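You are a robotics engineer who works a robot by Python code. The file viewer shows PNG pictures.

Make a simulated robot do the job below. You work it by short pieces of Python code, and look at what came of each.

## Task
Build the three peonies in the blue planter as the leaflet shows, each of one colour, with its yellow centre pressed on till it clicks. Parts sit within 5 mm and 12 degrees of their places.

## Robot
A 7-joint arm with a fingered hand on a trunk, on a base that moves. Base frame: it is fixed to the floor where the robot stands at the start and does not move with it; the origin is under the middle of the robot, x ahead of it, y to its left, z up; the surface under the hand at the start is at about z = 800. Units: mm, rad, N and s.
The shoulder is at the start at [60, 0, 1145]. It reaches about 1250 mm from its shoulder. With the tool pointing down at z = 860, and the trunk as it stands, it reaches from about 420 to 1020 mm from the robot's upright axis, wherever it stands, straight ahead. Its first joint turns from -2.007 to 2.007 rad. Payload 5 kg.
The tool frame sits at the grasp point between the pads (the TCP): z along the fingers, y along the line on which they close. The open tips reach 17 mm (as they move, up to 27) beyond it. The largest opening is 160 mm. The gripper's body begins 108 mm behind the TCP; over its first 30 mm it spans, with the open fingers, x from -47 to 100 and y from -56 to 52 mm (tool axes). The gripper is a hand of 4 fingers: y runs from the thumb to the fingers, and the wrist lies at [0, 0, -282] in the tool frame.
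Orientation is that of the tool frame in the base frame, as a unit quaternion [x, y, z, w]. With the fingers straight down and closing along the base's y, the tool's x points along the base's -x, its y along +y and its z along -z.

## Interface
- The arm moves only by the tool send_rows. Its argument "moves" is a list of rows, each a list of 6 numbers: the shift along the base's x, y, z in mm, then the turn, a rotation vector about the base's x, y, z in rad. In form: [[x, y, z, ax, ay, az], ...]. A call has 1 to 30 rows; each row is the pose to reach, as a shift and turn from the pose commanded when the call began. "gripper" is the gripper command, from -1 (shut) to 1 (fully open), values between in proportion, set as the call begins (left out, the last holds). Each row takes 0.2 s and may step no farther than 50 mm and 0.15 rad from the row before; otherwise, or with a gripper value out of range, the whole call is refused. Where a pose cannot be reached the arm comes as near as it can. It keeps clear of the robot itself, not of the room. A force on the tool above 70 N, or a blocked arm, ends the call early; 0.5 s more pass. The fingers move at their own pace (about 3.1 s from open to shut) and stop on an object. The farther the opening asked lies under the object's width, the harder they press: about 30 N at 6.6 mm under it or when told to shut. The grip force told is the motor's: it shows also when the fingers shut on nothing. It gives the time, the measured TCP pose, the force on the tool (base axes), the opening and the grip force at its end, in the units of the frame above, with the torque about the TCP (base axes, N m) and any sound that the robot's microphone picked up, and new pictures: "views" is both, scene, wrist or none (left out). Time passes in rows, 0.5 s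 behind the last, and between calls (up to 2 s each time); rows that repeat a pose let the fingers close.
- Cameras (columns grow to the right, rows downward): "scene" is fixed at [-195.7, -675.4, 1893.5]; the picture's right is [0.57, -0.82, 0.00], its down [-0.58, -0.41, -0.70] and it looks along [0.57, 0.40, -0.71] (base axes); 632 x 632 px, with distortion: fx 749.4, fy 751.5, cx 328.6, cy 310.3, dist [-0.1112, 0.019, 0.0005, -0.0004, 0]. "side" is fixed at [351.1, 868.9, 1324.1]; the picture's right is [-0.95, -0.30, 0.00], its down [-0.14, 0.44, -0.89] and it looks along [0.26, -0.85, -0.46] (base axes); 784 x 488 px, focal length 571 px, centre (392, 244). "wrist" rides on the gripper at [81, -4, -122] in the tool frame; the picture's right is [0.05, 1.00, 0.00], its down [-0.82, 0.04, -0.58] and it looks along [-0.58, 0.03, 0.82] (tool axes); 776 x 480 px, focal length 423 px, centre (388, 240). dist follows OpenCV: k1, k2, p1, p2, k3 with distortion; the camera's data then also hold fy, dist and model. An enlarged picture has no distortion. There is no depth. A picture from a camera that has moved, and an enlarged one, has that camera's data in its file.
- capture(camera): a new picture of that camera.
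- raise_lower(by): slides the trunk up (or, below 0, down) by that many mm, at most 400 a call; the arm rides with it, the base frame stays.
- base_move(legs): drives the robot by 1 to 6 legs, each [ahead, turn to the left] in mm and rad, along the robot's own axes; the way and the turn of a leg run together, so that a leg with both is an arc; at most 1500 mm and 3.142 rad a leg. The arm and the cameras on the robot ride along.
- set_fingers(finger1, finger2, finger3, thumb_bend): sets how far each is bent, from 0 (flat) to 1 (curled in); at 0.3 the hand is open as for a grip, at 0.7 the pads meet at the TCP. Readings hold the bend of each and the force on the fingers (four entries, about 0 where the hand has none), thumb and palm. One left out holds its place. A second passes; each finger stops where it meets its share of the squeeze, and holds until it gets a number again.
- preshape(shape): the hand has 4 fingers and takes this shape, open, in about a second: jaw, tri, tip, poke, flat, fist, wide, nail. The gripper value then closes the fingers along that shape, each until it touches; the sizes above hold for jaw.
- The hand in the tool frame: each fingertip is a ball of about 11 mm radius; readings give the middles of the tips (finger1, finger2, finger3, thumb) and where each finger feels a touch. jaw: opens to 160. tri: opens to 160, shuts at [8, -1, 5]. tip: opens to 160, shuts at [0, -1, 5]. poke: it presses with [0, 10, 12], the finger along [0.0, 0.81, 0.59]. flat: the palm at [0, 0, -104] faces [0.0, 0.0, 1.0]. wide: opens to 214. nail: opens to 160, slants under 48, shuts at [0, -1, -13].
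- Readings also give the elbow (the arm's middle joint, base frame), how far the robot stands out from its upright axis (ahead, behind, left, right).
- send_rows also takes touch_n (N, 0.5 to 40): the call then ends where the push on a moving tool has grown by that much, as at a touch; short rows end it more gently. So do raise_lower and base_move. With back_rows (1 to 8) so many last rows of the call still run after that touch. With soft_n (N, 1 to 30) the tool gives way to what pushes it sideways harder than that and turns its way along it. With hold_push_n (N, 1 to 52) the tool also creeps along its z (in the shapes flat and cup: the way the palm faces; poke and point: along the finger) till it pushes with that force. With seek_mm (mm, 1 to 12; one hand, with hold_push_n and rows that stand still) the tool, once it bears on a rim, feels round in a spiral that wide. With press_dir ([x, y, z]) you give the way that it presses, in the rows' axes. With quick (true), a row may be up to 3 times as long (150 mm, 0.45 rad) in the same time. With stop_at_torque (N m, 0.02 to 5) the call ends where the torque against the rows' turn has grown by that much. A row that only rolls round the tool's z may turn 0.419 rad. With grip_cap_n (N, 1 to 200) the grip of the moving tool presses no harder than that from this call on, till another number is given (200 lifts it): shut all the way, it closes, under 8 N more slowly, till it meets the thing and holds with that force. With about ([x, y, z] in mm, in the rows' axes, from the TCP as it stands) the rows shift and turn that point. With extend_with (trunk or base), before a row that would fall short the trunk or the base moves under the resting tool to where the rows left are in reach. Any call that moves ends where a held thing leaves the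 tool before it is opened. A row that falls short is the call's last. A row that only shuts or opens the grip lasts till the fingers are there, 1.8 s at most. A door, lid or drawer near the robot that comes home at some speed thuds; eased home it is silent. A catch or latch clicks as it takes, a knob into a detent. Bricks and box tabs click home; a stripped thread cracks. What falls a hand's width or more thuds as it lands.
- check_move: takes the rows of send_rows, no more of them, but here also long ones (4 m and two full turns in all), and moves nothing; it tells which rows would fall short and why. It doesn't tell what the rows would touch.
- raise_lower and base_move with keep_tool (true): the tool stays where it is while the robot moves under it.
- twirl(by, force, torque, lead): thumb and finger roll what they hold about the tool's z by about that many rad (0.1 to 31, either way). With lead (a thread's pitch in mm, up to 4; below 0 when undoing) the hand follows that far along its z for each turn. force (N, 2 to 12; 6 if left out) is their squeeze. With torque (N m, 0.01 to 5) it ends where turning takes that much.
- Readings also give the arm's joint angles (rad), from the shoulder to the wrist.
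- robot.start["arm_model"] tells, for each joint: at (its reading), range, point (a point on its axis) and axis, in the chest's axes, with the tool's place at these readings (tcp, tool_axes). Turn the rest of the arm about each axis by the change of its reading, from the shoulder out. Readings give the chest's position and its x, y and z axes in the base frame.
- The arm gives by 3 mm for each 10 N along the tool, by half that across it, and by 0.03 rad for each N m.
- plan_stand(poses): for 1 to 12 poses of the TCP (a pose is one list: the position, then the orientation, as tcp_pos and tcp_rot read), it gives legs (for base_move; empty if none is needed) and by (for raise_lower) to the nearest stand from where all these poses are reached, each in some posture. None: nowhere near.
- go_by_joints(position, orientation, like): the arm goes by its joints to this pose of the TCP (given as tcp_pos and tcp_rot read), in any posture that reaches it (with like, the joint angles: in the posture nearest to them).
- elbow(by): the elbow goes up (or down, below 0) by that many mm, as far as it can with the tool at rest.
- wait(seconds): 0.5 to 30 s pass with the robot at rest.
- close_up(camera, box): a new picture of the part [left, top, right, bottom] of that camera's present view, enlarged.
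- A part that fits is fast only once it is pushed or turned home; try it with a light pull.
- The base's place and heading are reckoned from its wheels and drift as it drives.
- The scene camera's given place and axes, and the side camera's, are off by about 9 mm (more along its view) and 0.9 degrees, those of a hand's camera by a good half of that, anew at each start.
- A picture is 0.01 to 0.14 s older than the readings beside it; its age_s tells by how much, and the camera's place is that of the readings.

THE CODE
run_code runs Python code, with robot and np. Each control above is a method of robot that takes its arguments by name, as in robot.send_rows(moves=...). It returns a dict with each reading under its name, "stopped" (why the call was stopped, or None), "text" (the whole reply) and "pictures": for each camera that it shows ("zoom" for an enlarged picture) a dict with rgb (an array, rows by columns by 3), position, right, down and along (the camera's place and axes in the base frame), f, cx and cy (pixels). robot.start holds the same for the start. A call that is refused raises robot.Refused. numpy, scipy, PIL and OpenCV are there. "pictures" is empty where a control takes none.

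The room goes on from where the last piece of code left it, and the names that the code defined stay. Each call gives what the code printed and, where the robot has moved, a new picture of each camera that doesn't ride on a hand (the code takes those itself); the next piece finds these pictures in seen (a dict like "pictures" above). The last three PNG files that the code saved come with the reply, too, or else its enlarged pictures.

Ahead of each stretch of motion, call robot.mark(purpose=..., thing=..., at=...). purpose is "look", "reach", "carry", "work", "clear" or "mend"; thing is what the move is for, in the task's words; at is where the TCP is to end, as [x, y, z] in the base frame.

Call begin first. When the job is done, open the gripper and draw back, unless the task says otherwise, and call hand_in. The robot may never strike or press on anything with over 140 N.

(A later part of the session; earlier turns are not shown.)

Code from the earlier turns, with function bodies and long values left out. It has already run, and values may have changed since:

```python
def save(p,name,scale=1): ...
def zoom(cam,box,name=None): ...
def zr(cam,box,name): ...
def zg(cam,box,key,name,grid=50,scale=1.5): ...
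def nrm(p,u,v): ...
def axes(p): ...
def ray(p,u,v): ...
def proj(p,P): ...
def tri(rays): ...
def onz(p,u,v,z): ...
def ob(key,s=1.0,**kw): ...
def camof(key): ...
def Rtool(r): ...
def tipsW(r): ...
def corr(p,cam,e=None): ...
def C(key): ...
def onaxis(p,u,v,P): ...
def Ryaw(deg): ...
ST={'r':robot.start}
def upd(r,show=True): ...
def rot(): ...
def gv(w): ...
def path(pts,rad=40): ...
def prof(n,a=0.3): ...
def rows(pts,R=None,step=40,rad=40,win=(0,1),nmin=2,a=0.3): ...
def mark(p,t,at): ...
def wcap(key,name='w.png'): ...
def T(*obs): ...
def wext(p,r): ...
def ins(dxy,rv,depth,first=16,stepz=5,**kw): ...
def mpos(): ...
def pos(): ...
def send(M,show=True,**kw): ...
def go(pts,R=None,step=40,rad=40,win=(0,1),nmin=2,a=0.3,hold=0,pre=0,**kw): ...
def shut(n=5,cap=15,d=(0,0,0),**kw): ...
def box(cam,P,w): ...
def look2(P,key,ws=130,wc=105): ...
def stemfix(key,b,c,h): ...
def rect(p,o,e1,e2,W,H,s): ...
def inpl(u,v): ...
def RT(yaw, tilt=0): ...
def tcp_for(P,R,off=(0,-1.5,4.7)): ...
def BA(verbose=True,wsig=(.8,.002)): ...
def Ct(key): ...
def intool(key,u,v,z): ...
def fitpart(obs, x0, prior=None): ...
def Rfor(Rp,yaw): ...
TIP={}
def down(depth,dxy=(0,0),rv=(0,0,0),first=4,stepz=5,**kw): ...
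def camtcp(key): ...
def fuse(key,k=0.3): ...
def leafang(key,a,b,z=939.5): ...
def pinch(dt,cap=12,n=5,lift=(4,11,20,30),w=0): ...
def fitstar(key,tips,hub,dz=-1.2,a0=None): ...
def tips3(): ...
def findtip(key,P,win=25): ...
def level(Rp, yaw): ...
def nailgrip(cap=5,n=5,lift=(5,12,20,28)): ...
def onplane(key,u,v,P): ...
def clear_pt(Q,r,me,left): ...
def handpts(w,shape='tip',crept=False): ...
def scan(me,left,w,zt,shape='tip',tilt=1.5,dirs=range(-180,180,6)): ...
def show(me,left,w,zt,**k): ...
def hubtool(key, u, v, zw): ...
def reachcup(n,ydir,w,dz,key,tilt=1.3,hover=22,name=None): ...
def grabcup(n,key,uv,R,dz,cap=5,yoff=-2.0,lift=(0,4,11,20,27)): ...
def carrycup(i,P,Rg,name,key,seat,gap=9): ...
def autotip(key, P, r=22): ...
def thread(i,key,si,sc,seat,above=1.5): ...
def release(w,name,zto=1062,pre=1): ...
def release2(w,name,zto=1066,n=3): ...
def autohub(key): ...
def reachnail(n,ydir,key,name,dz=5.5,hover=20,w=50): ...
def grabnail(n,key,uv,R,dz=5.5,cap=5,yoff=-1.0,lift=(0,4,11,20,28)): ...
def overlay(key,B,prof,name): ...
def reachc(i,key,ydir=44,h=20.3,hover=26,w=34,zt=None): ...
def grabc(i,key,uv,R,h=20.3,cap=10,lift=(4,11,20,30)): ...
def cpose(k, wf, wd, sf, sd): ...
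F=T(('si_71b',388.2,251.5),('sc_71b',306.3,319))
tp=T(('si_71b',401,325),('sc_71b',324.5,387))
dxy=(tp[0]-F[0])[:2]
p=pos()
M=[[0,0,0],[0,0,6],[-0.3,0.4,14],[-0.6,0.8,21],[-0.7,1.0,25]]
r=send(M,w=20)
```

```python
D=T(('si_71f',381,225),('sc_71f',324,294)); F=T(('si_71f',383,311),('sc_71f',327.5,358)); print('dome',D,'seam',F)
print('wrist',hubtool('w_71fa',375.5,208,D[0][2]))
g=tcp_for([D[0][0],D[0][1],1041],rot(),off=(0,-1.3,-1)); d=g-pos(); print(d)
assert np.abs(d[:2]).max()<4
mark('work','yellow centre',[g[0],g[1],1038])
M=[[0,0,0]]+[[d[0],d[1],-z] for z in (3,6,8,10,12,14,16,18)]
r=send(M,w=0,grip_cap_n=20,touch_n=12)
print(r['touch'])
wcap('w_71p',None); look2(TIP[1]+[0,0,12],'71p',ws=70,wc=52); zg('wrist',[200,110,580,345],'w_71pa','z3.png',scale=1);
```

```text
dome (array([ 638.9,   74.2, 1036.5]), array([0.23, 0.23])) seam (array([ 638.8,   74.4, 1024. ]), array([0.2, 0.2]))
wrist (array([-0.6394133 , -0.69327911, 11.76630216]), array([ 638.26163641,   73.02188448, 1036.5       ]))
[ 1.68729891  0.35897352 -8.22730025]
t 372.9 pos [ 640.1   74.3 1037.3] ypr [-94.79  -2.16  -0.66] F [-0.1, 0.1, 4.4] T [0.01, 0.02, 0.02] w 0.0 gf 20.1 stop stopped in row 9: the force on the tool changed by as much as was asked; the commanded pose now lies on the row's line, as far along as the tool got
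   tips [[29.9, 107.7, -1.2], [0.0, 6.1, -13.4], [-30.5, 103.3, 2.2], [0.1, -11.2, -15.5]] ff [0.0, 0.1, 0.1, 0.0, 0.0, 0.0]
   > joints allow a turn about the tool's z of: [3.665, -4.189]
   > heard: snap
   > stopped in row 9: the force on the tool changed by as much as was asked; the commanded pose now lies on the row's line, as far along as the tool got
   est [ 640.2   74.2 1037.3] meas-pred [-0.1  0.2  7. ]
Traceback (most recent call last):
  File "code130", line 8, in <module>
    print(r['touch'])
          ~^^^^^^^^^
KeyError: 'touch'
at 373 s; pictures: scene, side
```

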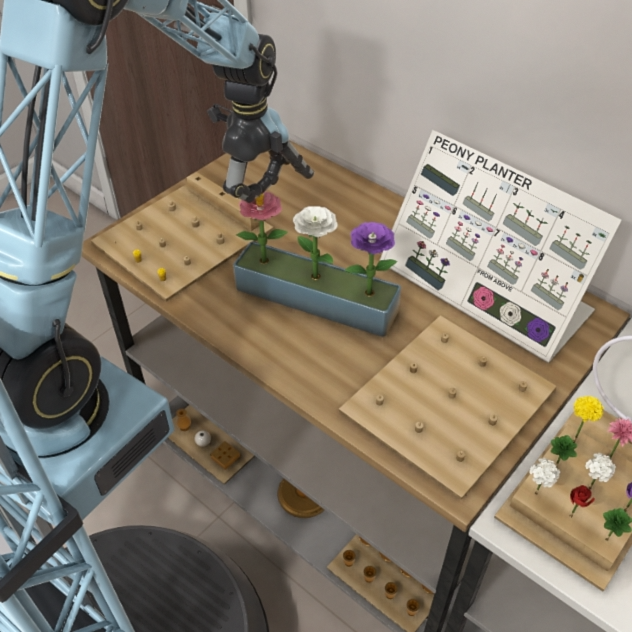

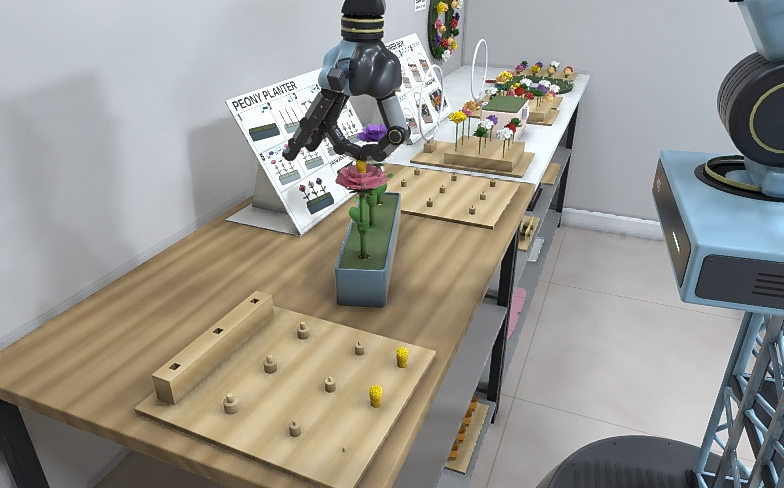

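```python
wcap('w_71p',None); look2(TIP[1]+[0,0,12],'71p',ws=70,wc=52); zg('scene',box('scene',[637,74,950],130),'sc_71q','z3.png',scale=1); print(ST['r']['text'])
```

```text
clock: 372.9
tcp_pos: [640.1, 74.3, 1037.3]
tcp_rot: [0.736, 0.677, 0.01, 0.017]
contact_force: [-0.1, 0.1, 4.4]
wrist_torque: [0.01, 0.02, 0.02]
gripper_width: 0.0
gripper_force: 20.1
shape: nail
bend: [0.15, 0.76, 0.18, 0.86]
finger forces: [0.0, 0.1, 0.1, 0.0, 0.0, 0.0]
fingertips: [[29.9, 107.7, -1.2], [0.0, 6.1, -13.4], [-30.5, 103.3, 2.2], [0.1, -11.2, -15.5]]
joint angles: [0.059, 0.311, 0.23, 2.023, -0.127, 0.77, 0.335]
elbow: [251.7, 0.6, 1609.4]
joints allow a turn about the tool's z of: [3.665, -4.189]
trunk travel left (down, up): [-502.0, 488.0]
robot x, y, heading: [-1.8, 3.4, 0.002]
stands out: [764.0, 309.0, 350.0, 349.0]
chest position: [15.5, 0.5, 1148.3]
chest axes: [[0.9999, 0.0, -0.0141], [0.0, 1.0, -0.0001], [0.0141, 0.0001, 0.9999]]
heard: snap
stopped in row 9: the force on the tool changed by as much as was asked; the commanded pose now lies on the row's line, as far along as the tool got
at 373 s; pictures: z1.png, z2.png, z3.png
```

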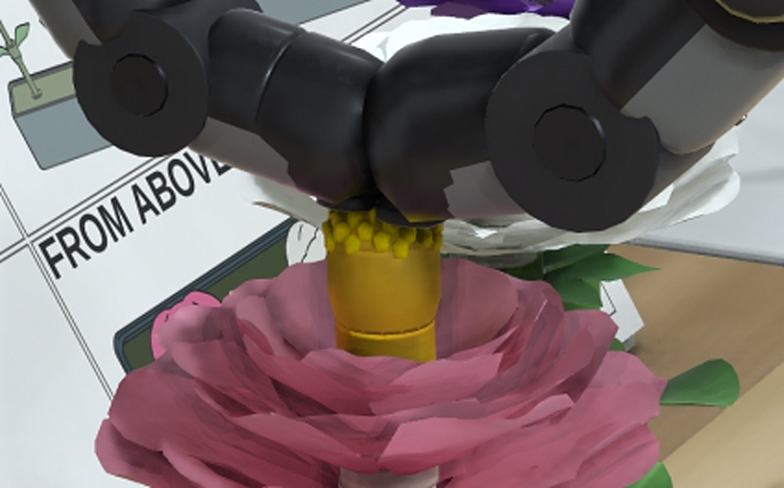

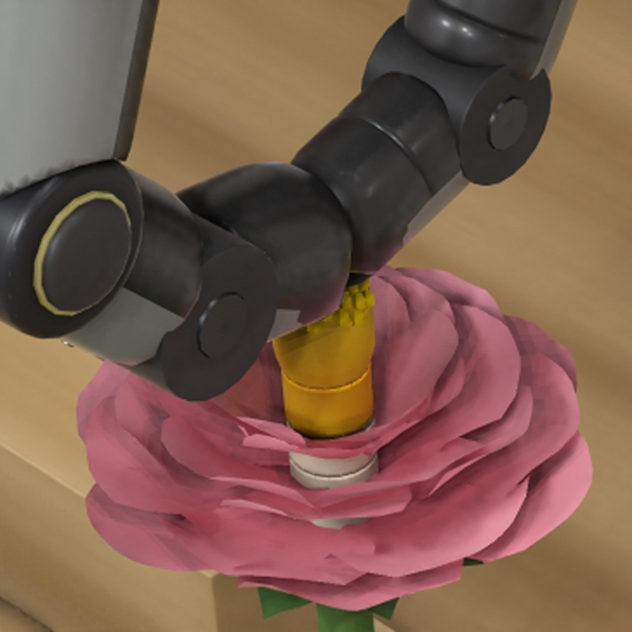

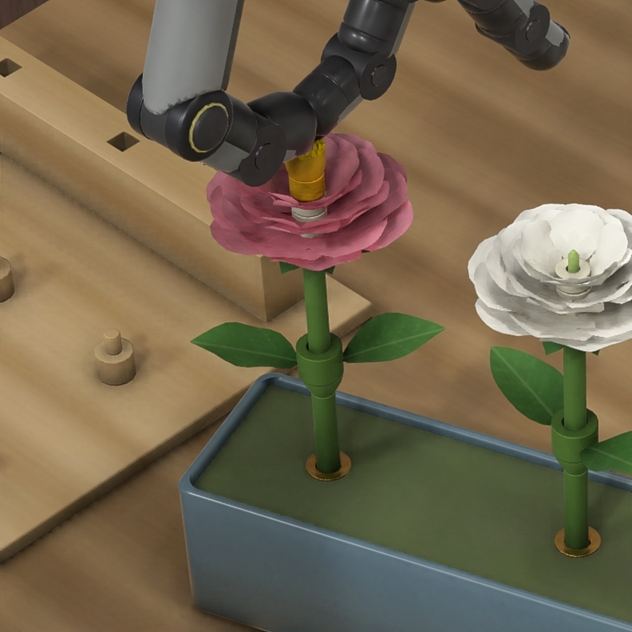

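```python
p=pos(); mark('clear','yellow centre',[p[0],p[1],1060])
go([[p[0],p[1],1060]],step=15,show=False)
Rc=reachc(2,'72',zt=1064)
```

```text
t 377.4 pos [529.5 340.8 842.7] ypr [-46.39  -1.4    1.52] F [-0.7, -1.3, 0.4] T [0.02, -0.01, 0.0] w 34.0 gf 0.0 stop None
   tips [[30.0, 121.6, -12.8], [-0.4, 28.7, -11.9], [-30.3, 122.6, -13.1], [0.8, -30.1, -13.9]] ff [0.0, 0.0, 0.0, 0.0, 0.0, 0.0]
   > joints allow a turn about the tool's z of: [4.189, -3.84]
   est [530.  340.9 842.5] meas-pred [-1.2 -0.3  0.5]
   fused [530.  340.9 842.5] cam [530.1 341.  842.6]
foot [367.18161593 212.92827852] dome [369.95675484 267.152912  ]
at 377 s; pictures: scene, side, z1.png, z2.png, z3.png
```

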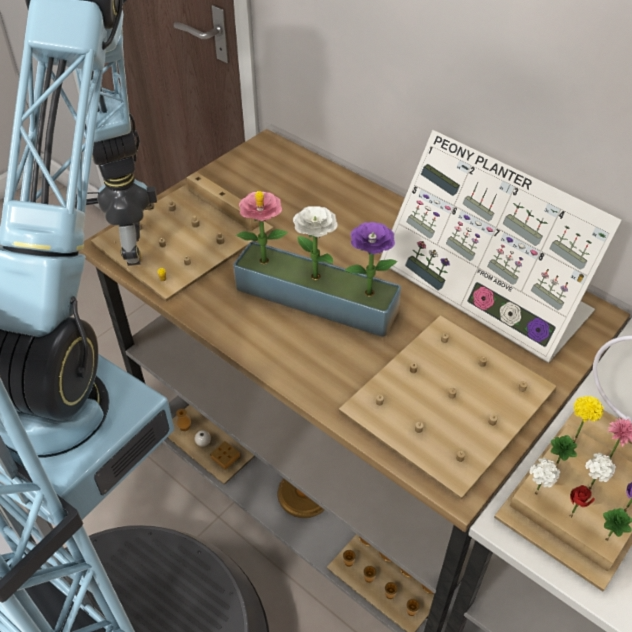

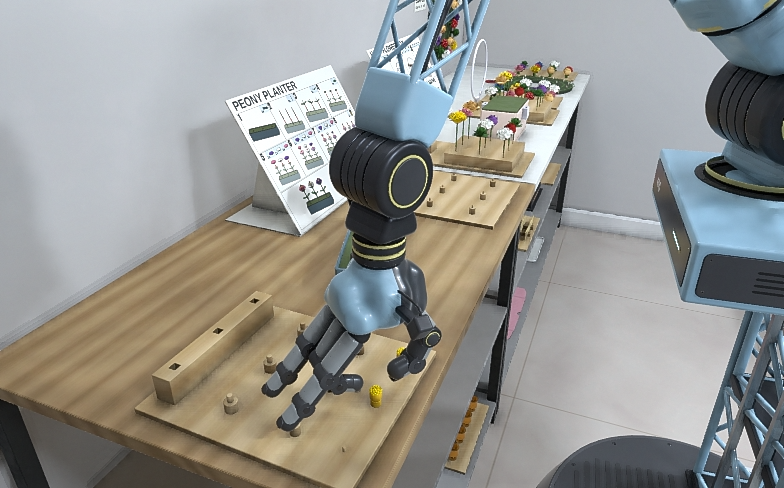

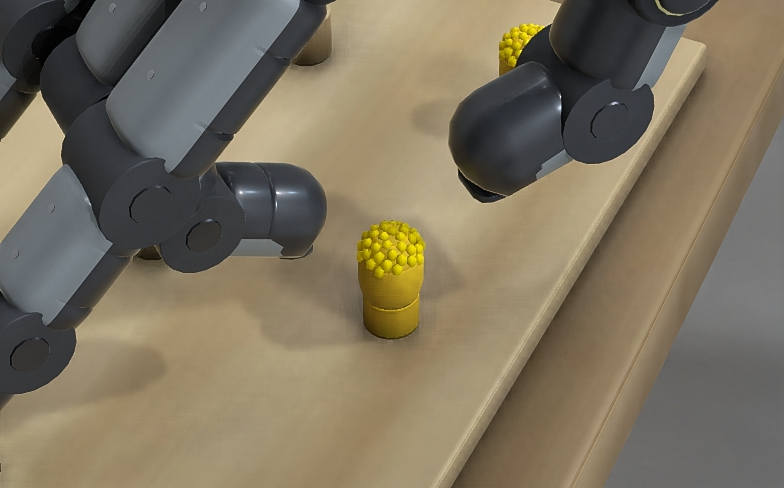

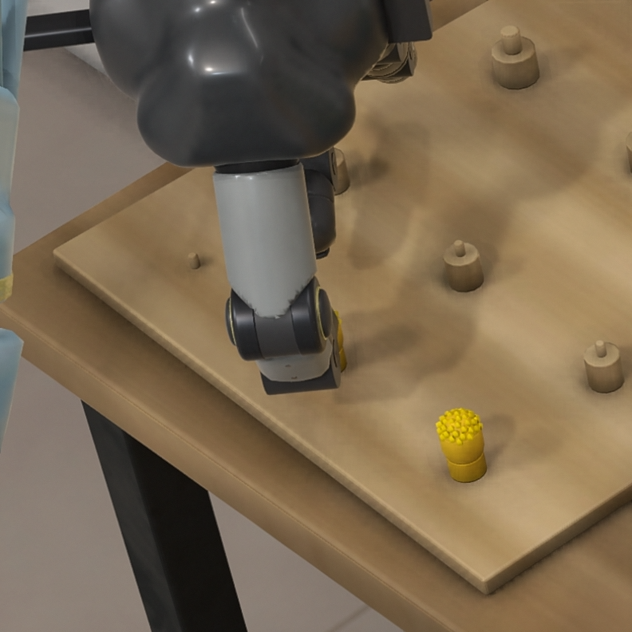

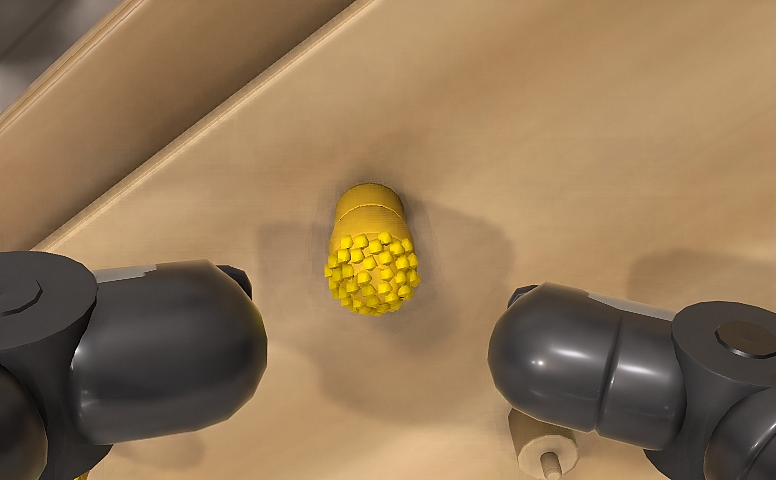

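```python
grabc(2,'72',(369.5,211.5),Rc,h=20.5)
```

```text
[-0.5 -2.  33.7] [529.8 340.1 808.8]
foot in tool [ 0.3 -1.6  7.4]
t 381.8 pos [530.9 340.7 845.8] ypr [-45.67  -1.33   1.68] F [0.6, 0.4, 0.1] T [-0.03, 0.02, -0.02] w 11.6 gf 10.2 stop None
   tips [[30.6, 102.3, 2.1], [-0.7, 14.3, -13.0], [-30.3, 102.0, 2.4], [0.2, -20.2, -13.3]] ff [0.0, 7.6, 0.0, 0.0, 7.4, 0.0]
   > touch: [-, [2.2, 5.7, -12.3], -, [1.0, -10.5, -14.4]]
   > joints allow a turn about the tool's z of: [4.189, -3.84]
   est [530.9 340.7 846.1] meas-pred [ 0.  -0.  -0.4]
at 382 s; pictures: scene, side, z1.png, z2.png, z3.png
```

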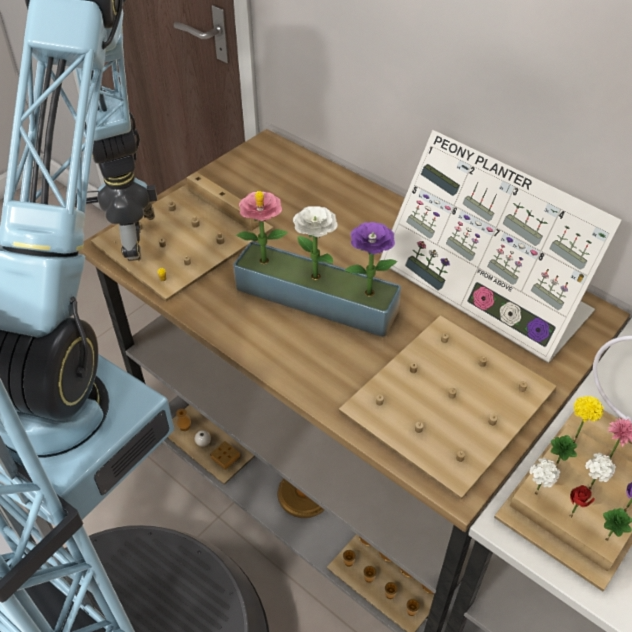

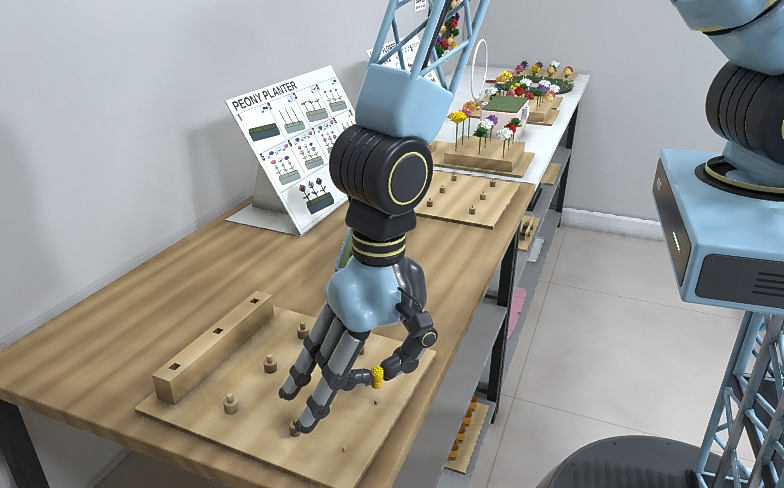

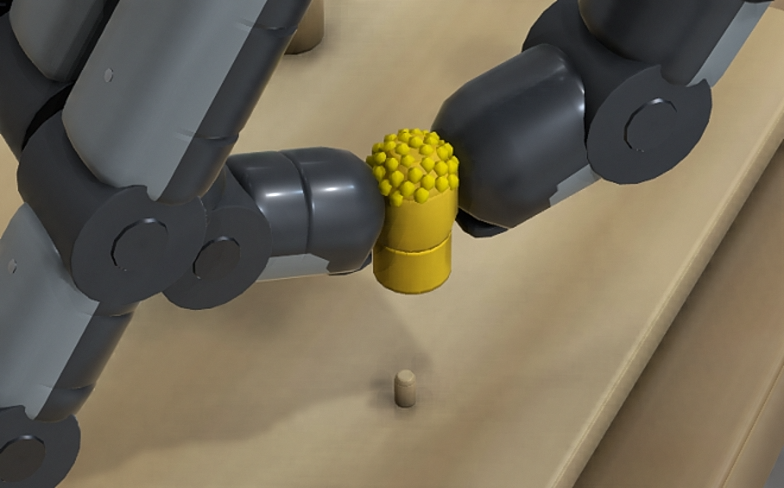

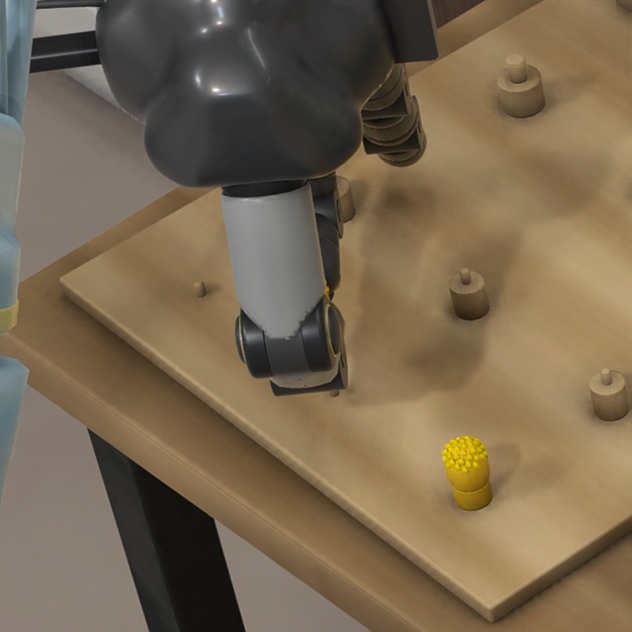

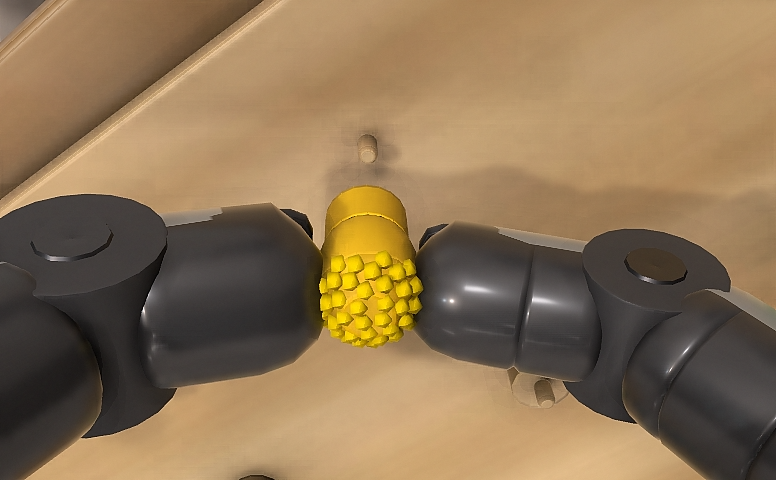

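```python
def carryc(i,P,Rg,key,up=30):
    g=TIP[i]+[0,0,8]-Rg.apply(P)
    p=pos(); mark('carry','yellow centre',g+[0,0,-13.5])
    go([[p[0],p[1],g[2]+up],[g[0],g[1],g[2]+up],g],R=Rg,step=36,rad=70,win=(0.15,0.9))
    wcap('w_'+key,None)
    look2(TIP[i]+[0,0,10],key,ws=56,wc=40)
    zg('wrist',[200,110,580,345],'w_'+key+'a','z3.png',scale=1)
    print('tip',proj(C('si_'+key),TIP[i]),proj(C('sc_'+key),TIP[i]))
carryc(2,np.array([1.2,-2.2,6.0]),RT(-95,2.2),'73')
```

```text
t 387.8 pos [ 661.9  -39.6 1035.8] ypr [-94.96  -2.56  -0.76] F [-0.4, -0.2, 1.2] T [-0.02, 0.01, 0.03] w 11.5 gf 9.6 stop None
   tips [[30.6, 102.3, 2.1], [-0.7, 14.3, -13.0], [-30.1, 100.3, 2.8], [0.2, -20.2, -13.3]] ff [0.1, 7.5, 0.0, 0.0, 7.5, 0.0]
   > touch: [-, [1.0, 5.7, -12.9], -, [0.8, -10.5, -14.5]]
   > joints allow a turn about the tool's z of: [3.84, -4.014]
   est [ 662.   -39.5 1036.1] meas-pred [-0.3 -0.1 -0.7]
tip [395.40090995 326.57466767] [314.29235228 374.15659952]
at 388 s; pictures: scene, side, z1.png, z2.png, z3.png
```

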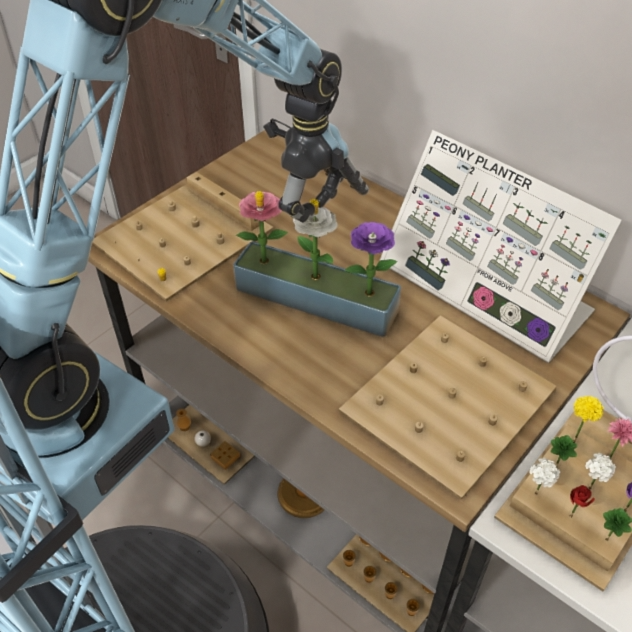

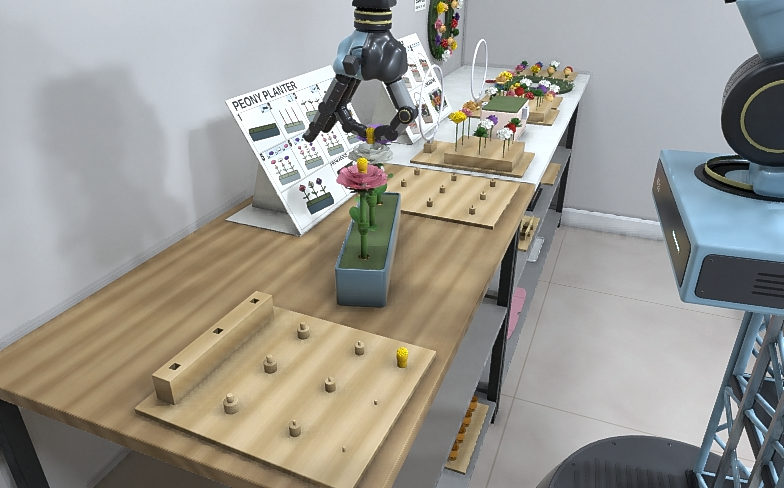

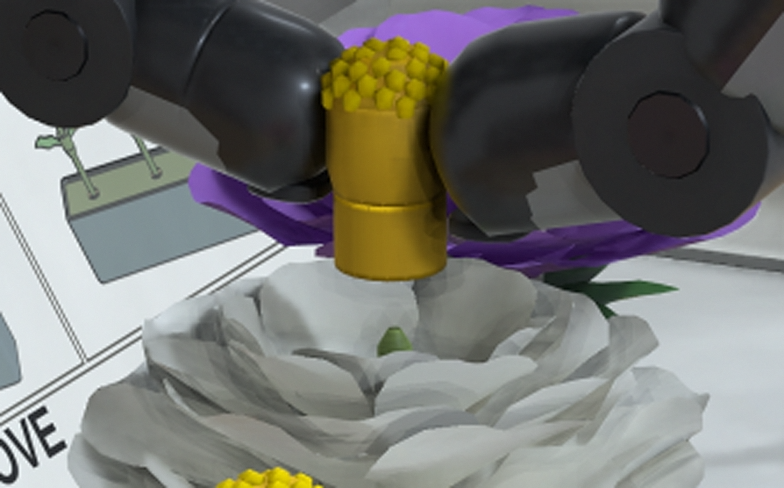

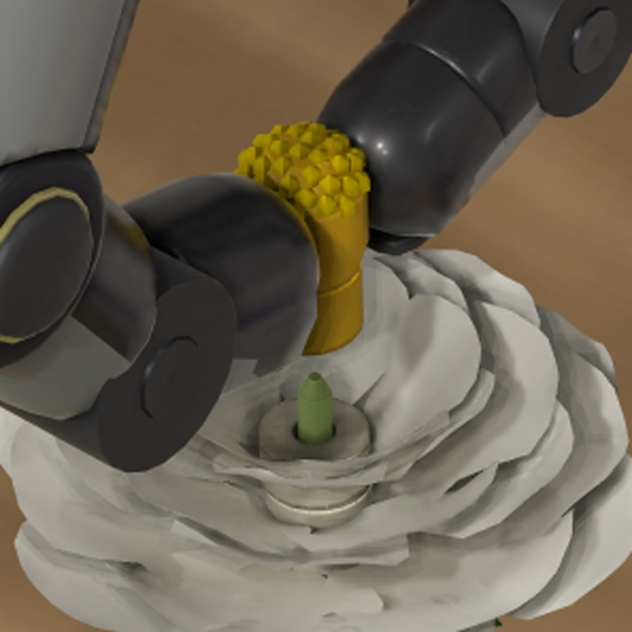

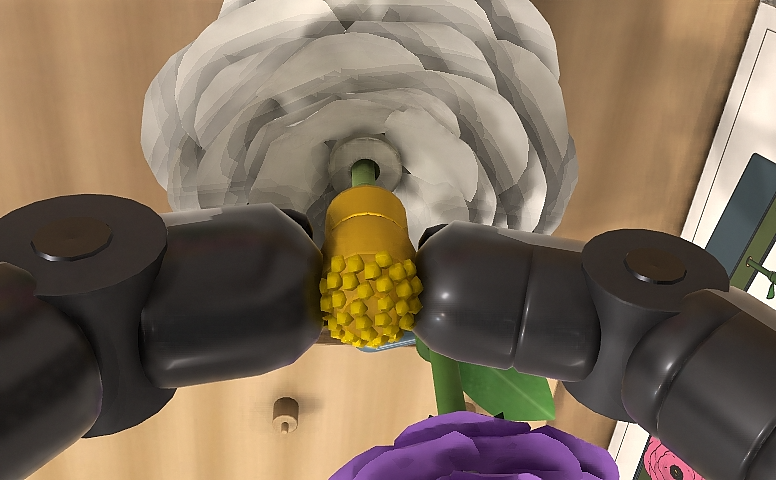

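```python
def setc(i,key,sf,cf,st,ct):
    F=T(('si_'+key,*sf),('sc_'+key,*cf)); tp=T(('si_'+key,*st),('sc_'+key,*ct)); d=tp[0]-F[0]
    print(F,tp,'d',d,'foot in tool',rot().inv().apply(F[0]-pos()).round(1)); assert np.abs(d[:2]).max()<3.5
    r=down(-d[2]+4.8,dxy=d[:2],first=2.5,stepz=3,touch_n=2.5)
    k=key+'d'; wcap('w_'+k,None); look2(TIP[i]+[0,0,5],k,ws=70,wc=52); zg('wrist',[200,110,580,345],'w_'+k+'a','z3.png',scale=1)
setc(2,'73',(390.8,264.8),(308,319.7),(394.5,328),(315.5,376))
```

```text
(array([ 660.4,  -37.1, 1030.6]), array([0.05, 0.05])) (array([ 660.4,  -38.2, 1022.1]), array([0.05, 0.05])) d [ 0.  -1.1 -8.5] foot in tool [ 2.4 -2.1  5.4]
t 389.4 pos [ 662.   -40.6 1022.7] ypr [-95.05  -2.56  -0.76] F [-0.2, -0.4, 2.5] T [-0.02, 0.0, -0.02] w 11.7 gf 10.0 stop None
   tips [[30.6, 102.3, 2.1], [-0.7, 14.3, -13.0], [-30.1, 100.3, 2.8], [-0.4, -19.7, -15.1]] ff [0.0, 9.2, 0.0, 0.0, 9.5, 0.1]
   > touch: [-, [0.8, 6.9, -11.8], -, [1.3, -11.6, -13.0]]
   > joints allow a turn about the tool's z of: [3.84, -4.014]
   est [ 662.   -40.6 1022.7] meas-pred [-0.   0.  -0.1]
went [ -0.   -1.1 -13.3]
at 389 s; pictures: scene, side, z1.png, z2.png, z3.png
```

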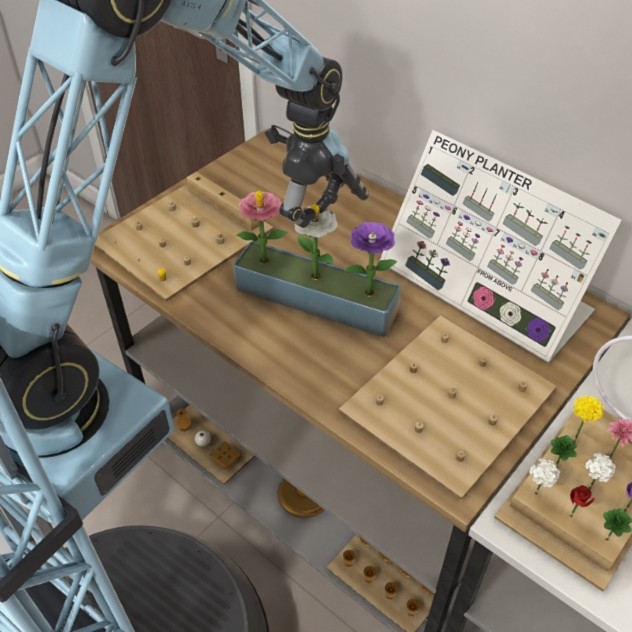

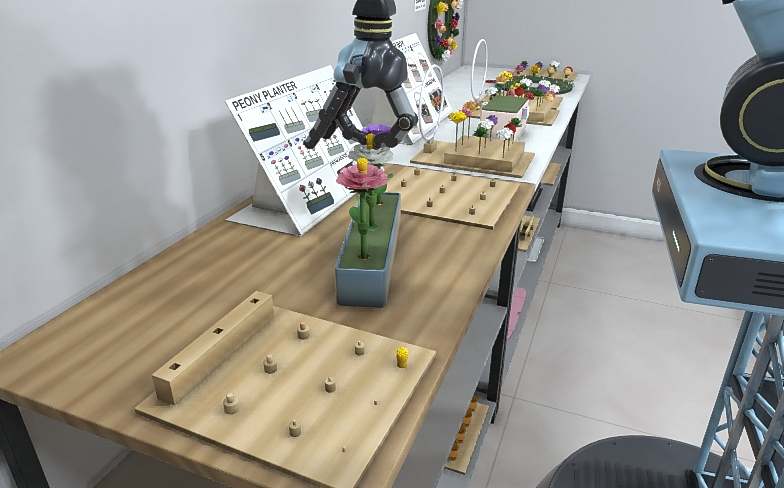

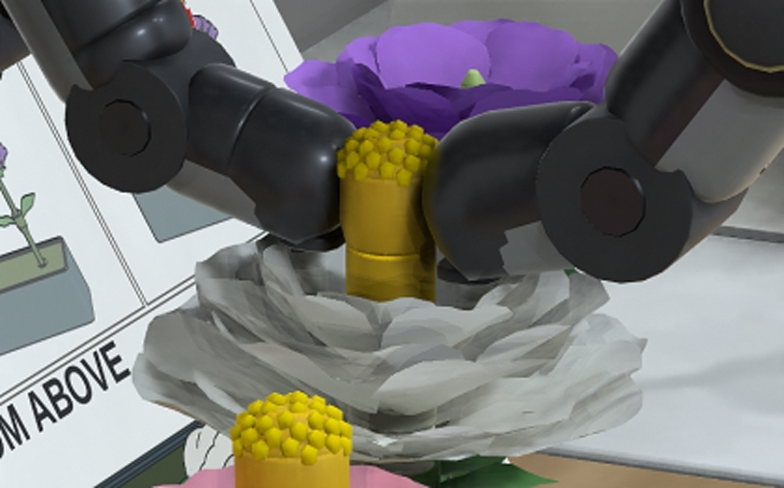

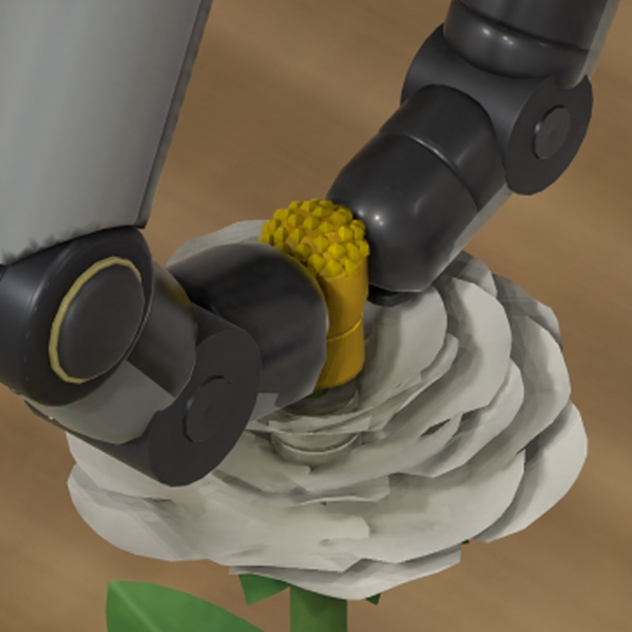

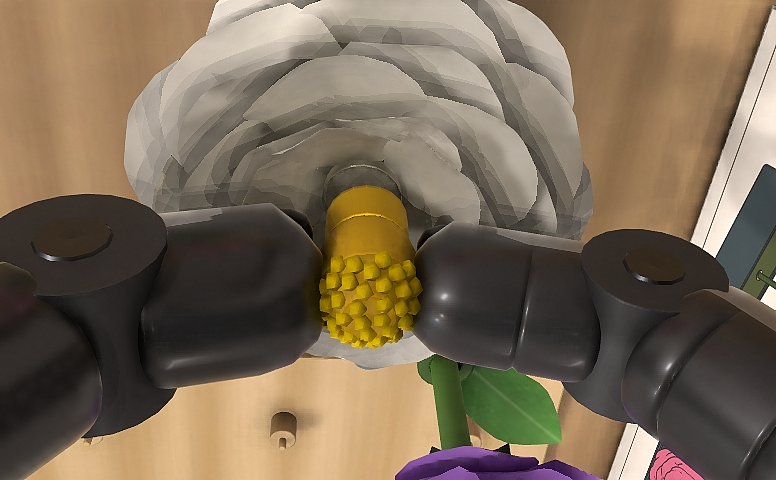

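```python
def letgo(i,key):
    p=pos(); g=tcp_for([TIP[i][0],TIP[i][1],1047],rot(),off=(0,-1.3,-1)); d=g-p
    mark('work','yellow centre',g)
    M=[[0,0,0],[0,0,6],[0.3*d[0],0.3*d[1],14],[0.8*d[0],0.8*d[1],20],[d[0],d[1],d[2]]]
    send(M,w=20)
    wcap('w_'+key,None); look2(TIP[i]+[0,0,12],key,ws=70,wc=52); zg('wrist',[200,110,580,345],'w_'+key+'a','z3.png',scale=1)
letgo(2,'73f')
```

```text
t 391.7 pos [ 662.5  -36.8 1045.6] ypr [-94.95  -2.17  -0.5 ] F [0.2, 1.0, -1.0] T [0.01, 0.01, 0.0] w 19.4 gf 0.1 stop None
   tips [[29.0, 122.7, -12.5], [-0.4, 19.7, -11.7], [-30.3, 121.6, -12.2], [-0.2, -23.1, -13.8]] ff [0.1, 0.1, 0.0, 0.0, 0.0, 0.1]
   > joints allow a turn about the tool's z of: [3.84, -4.014]
   est [ 661.9  -37.7 1045.9] meas-pred [ 0.9  1.4 -0.5]
at 392 s; pictures: scene, side, z1.png, z2.png, z3.png
```

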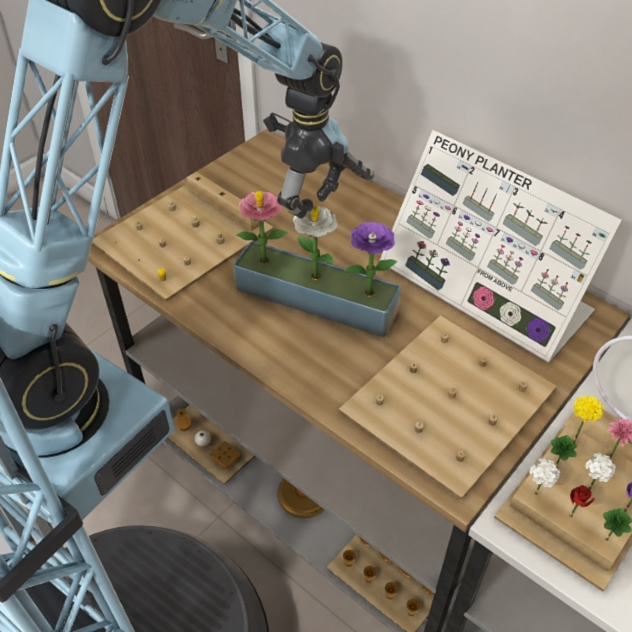

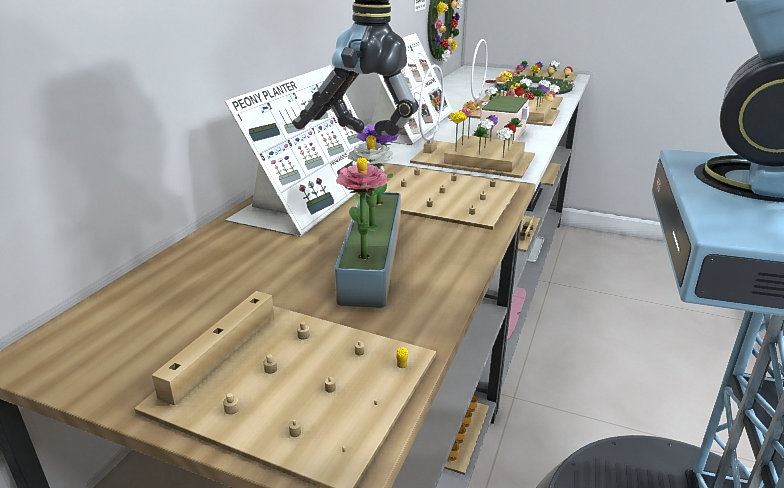

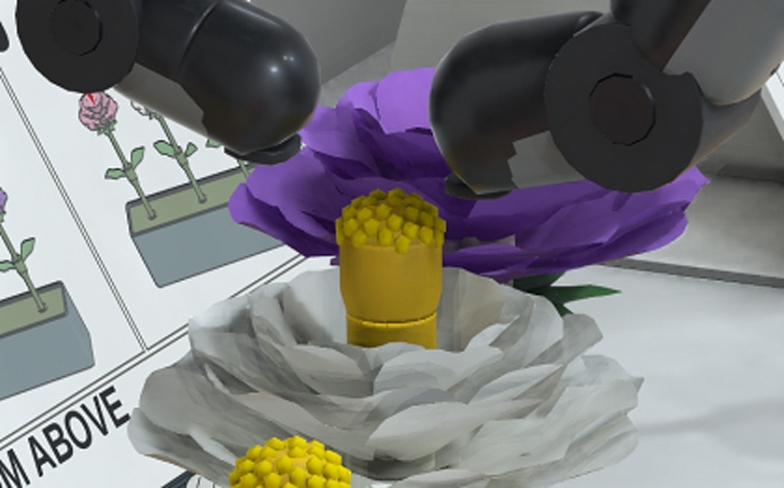

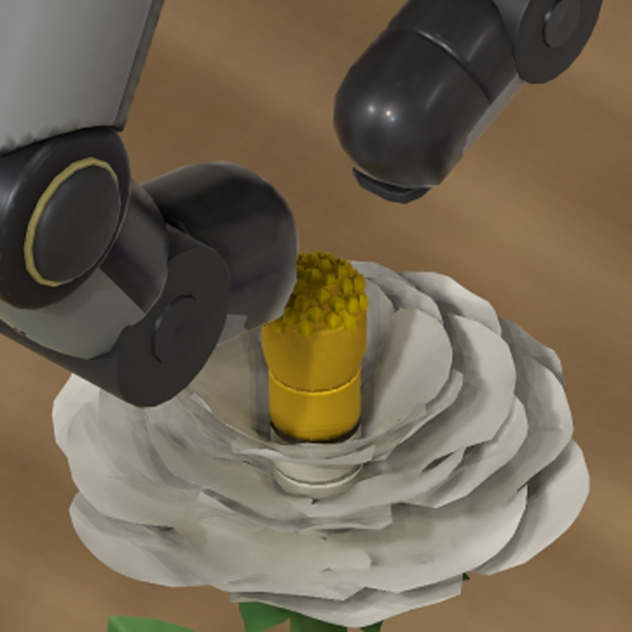

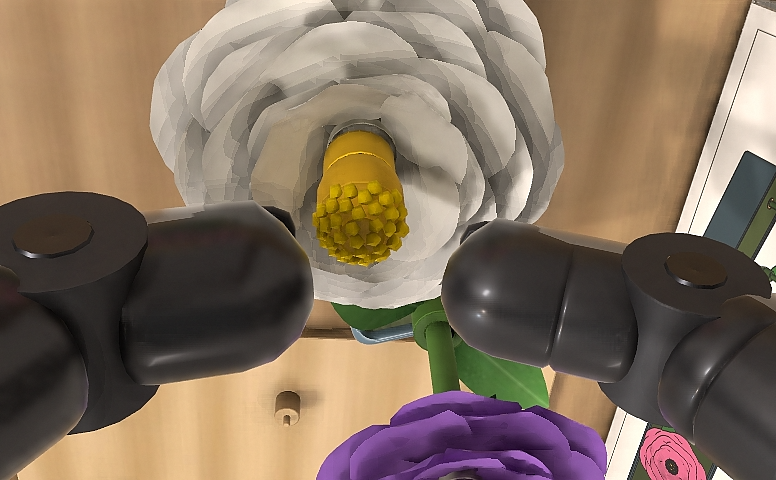

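```python
def pressc(i,key,sd,cd,wd,tn=12):
    D=T(('si_'+key,*sd),('sc_'+key,*cd)); W=hubtool('w_'+key+'a',*wd,D[0][2]); print('dome',D,'wrist',W)
    Q=0.5*(D[0]+W[1]); g=tcp_for([Q[0],Q[1],1041],rot(),off=(0,-1.4,-1)); d=g-pos(); print(d)
    assert np.abs(d[:2]).max()<4
    mark('work','yellow centre',[g[0],g[1],1037])
    z0=pos()[2]; zs=np.r_[1043.5,np.arange(1041.5,1028,-2.0)]
    M=[[0,0,0]]+[[d[0],d[1],z-z0] for z in zs]
    r=send(M,w=0,grip_cap_n=20,touch_n=tn)
    k=key+'p'; wcap('w_'+k,None); look2(TIP[i]+[0,0,12],k,ws=70,wc=52); zg('wrist',[200,110,580,345],'w_'+k+'a','z3.png',scale=1)
    return r
r=pressc(2,'73f',(390.5,233),(315,298),(360.5,221))
```

```text
dome (array([ 660.9,  -37.8, 1036.8]), array([0.26, 0.26])) wrist (array([-1.76707657, -3.28675439,  8.98934681]), array([ 658.85537902,  -39.28347589, 1036.8       ]))
[-0.63066124 -0.9434188  -5.84476892]
t 395.5 pos [ 661.7  -38.5 1037.2] ypr [-95.04  -2.17  -0.5 ] F [0.0, 0.7, 4.0] T [0.02, 0.04, 0.02] w 0.0 gf 19.3 stop stopped in row 9: the force on the tool changed by as much as was asked; the commanded pose now lies on the row's line, as far along as the tool got
   tips [[29.5, 98.2, 3.1], [0.2, 6.4, -12.2], [-29.8, 98.1, 3.4], [0.0, -11.0, -15.2]] ff [0.0, 0.0, 0.0, 0.0, 0.0, 0.0]
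   > joints allow a turn about the tool's z of: [3.84, -4.014]
   > heard: snap
   > stopped in row 9: the force on the tool changed by as much as was asked; the commanded pose now lies on the row's line, as far along as the tool got
   est [ 661.4  -38.6 1037.2] meas-pred [0.4 0.2 7.7]
at 396 s; pictures: scene, side, z1.png, z2.png, z3.png
```

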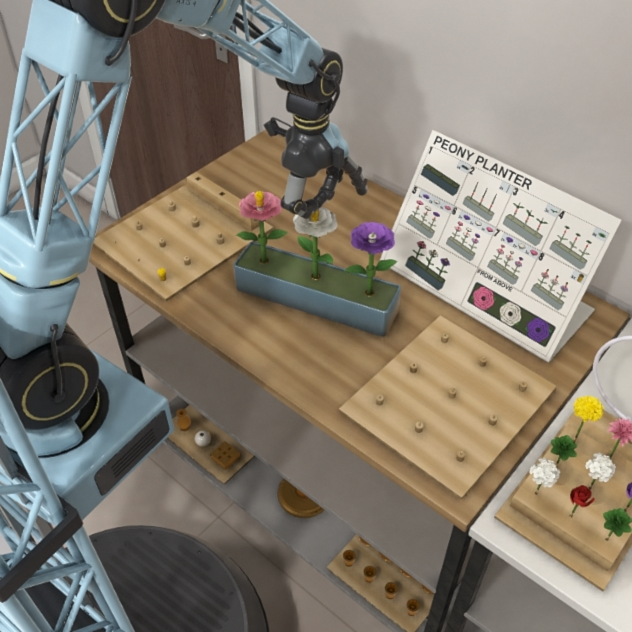

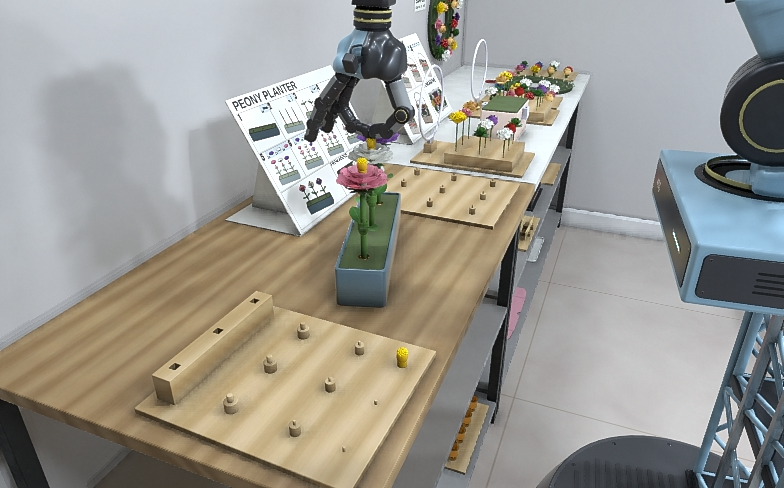

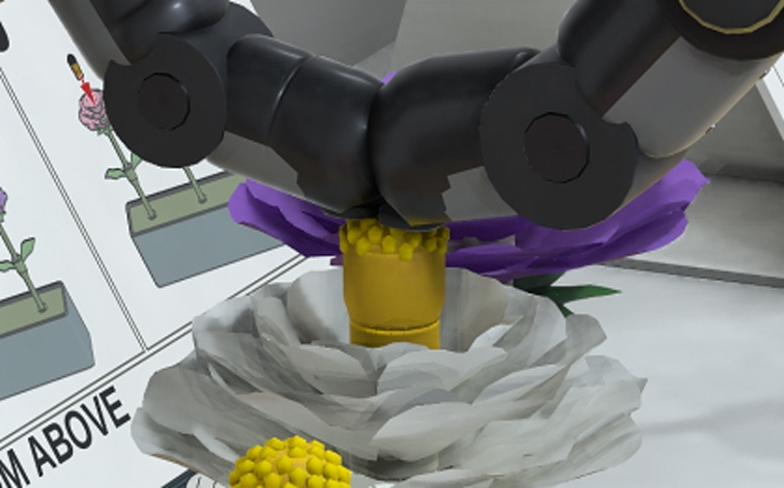

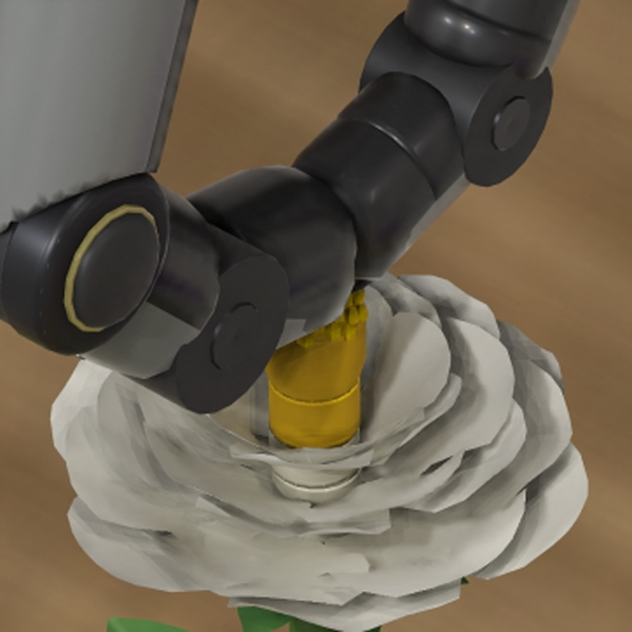

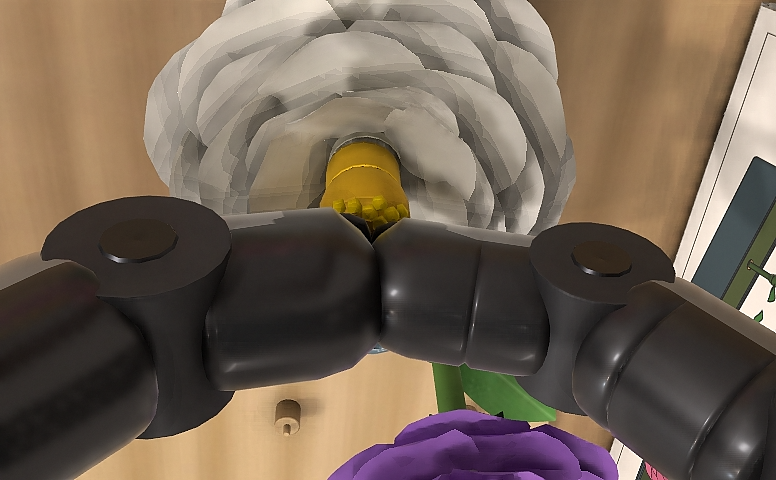

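```python
p=pos(); mark('clear','yellow centre',[p[0],p[1],1062])
go([[p[0],p[1],1062]],step=15,show=False)
Rc=reachc(3,'74',zt=1068)
```

```text
t 400.4 pos [518.3 257.2 842.2] ypr [-46.03  -1.71   1.39] F [0.7, -0.5, 0.6] T [-0.03, 0.05, 0.02] w 33.2 gf 0.0 stop None
   tips [[29.5, 125.2, -15.4], [0.3, 26.7, -12.2], [-30.1, 125.1, -15.7], [-0.2, -29.5, -14.5]] ff [0.1, 0.1, 0.0, 0.1, 0.0, 0.1]
   > joints allow a turn about the tool's z of: [4.363, -3.84]
   est [518.8 257.1 842.2] meas-pred [-1.3  0.3  0. ]
   fused [518.8 256.9 842.2] cam [518.7 256.4 842.3]
foot [369.6973284  213.38471712] dome [373.11913087 268.25054835]
at 400 s; pictures: scene, side, z1.png, z2.png, z3.png
```

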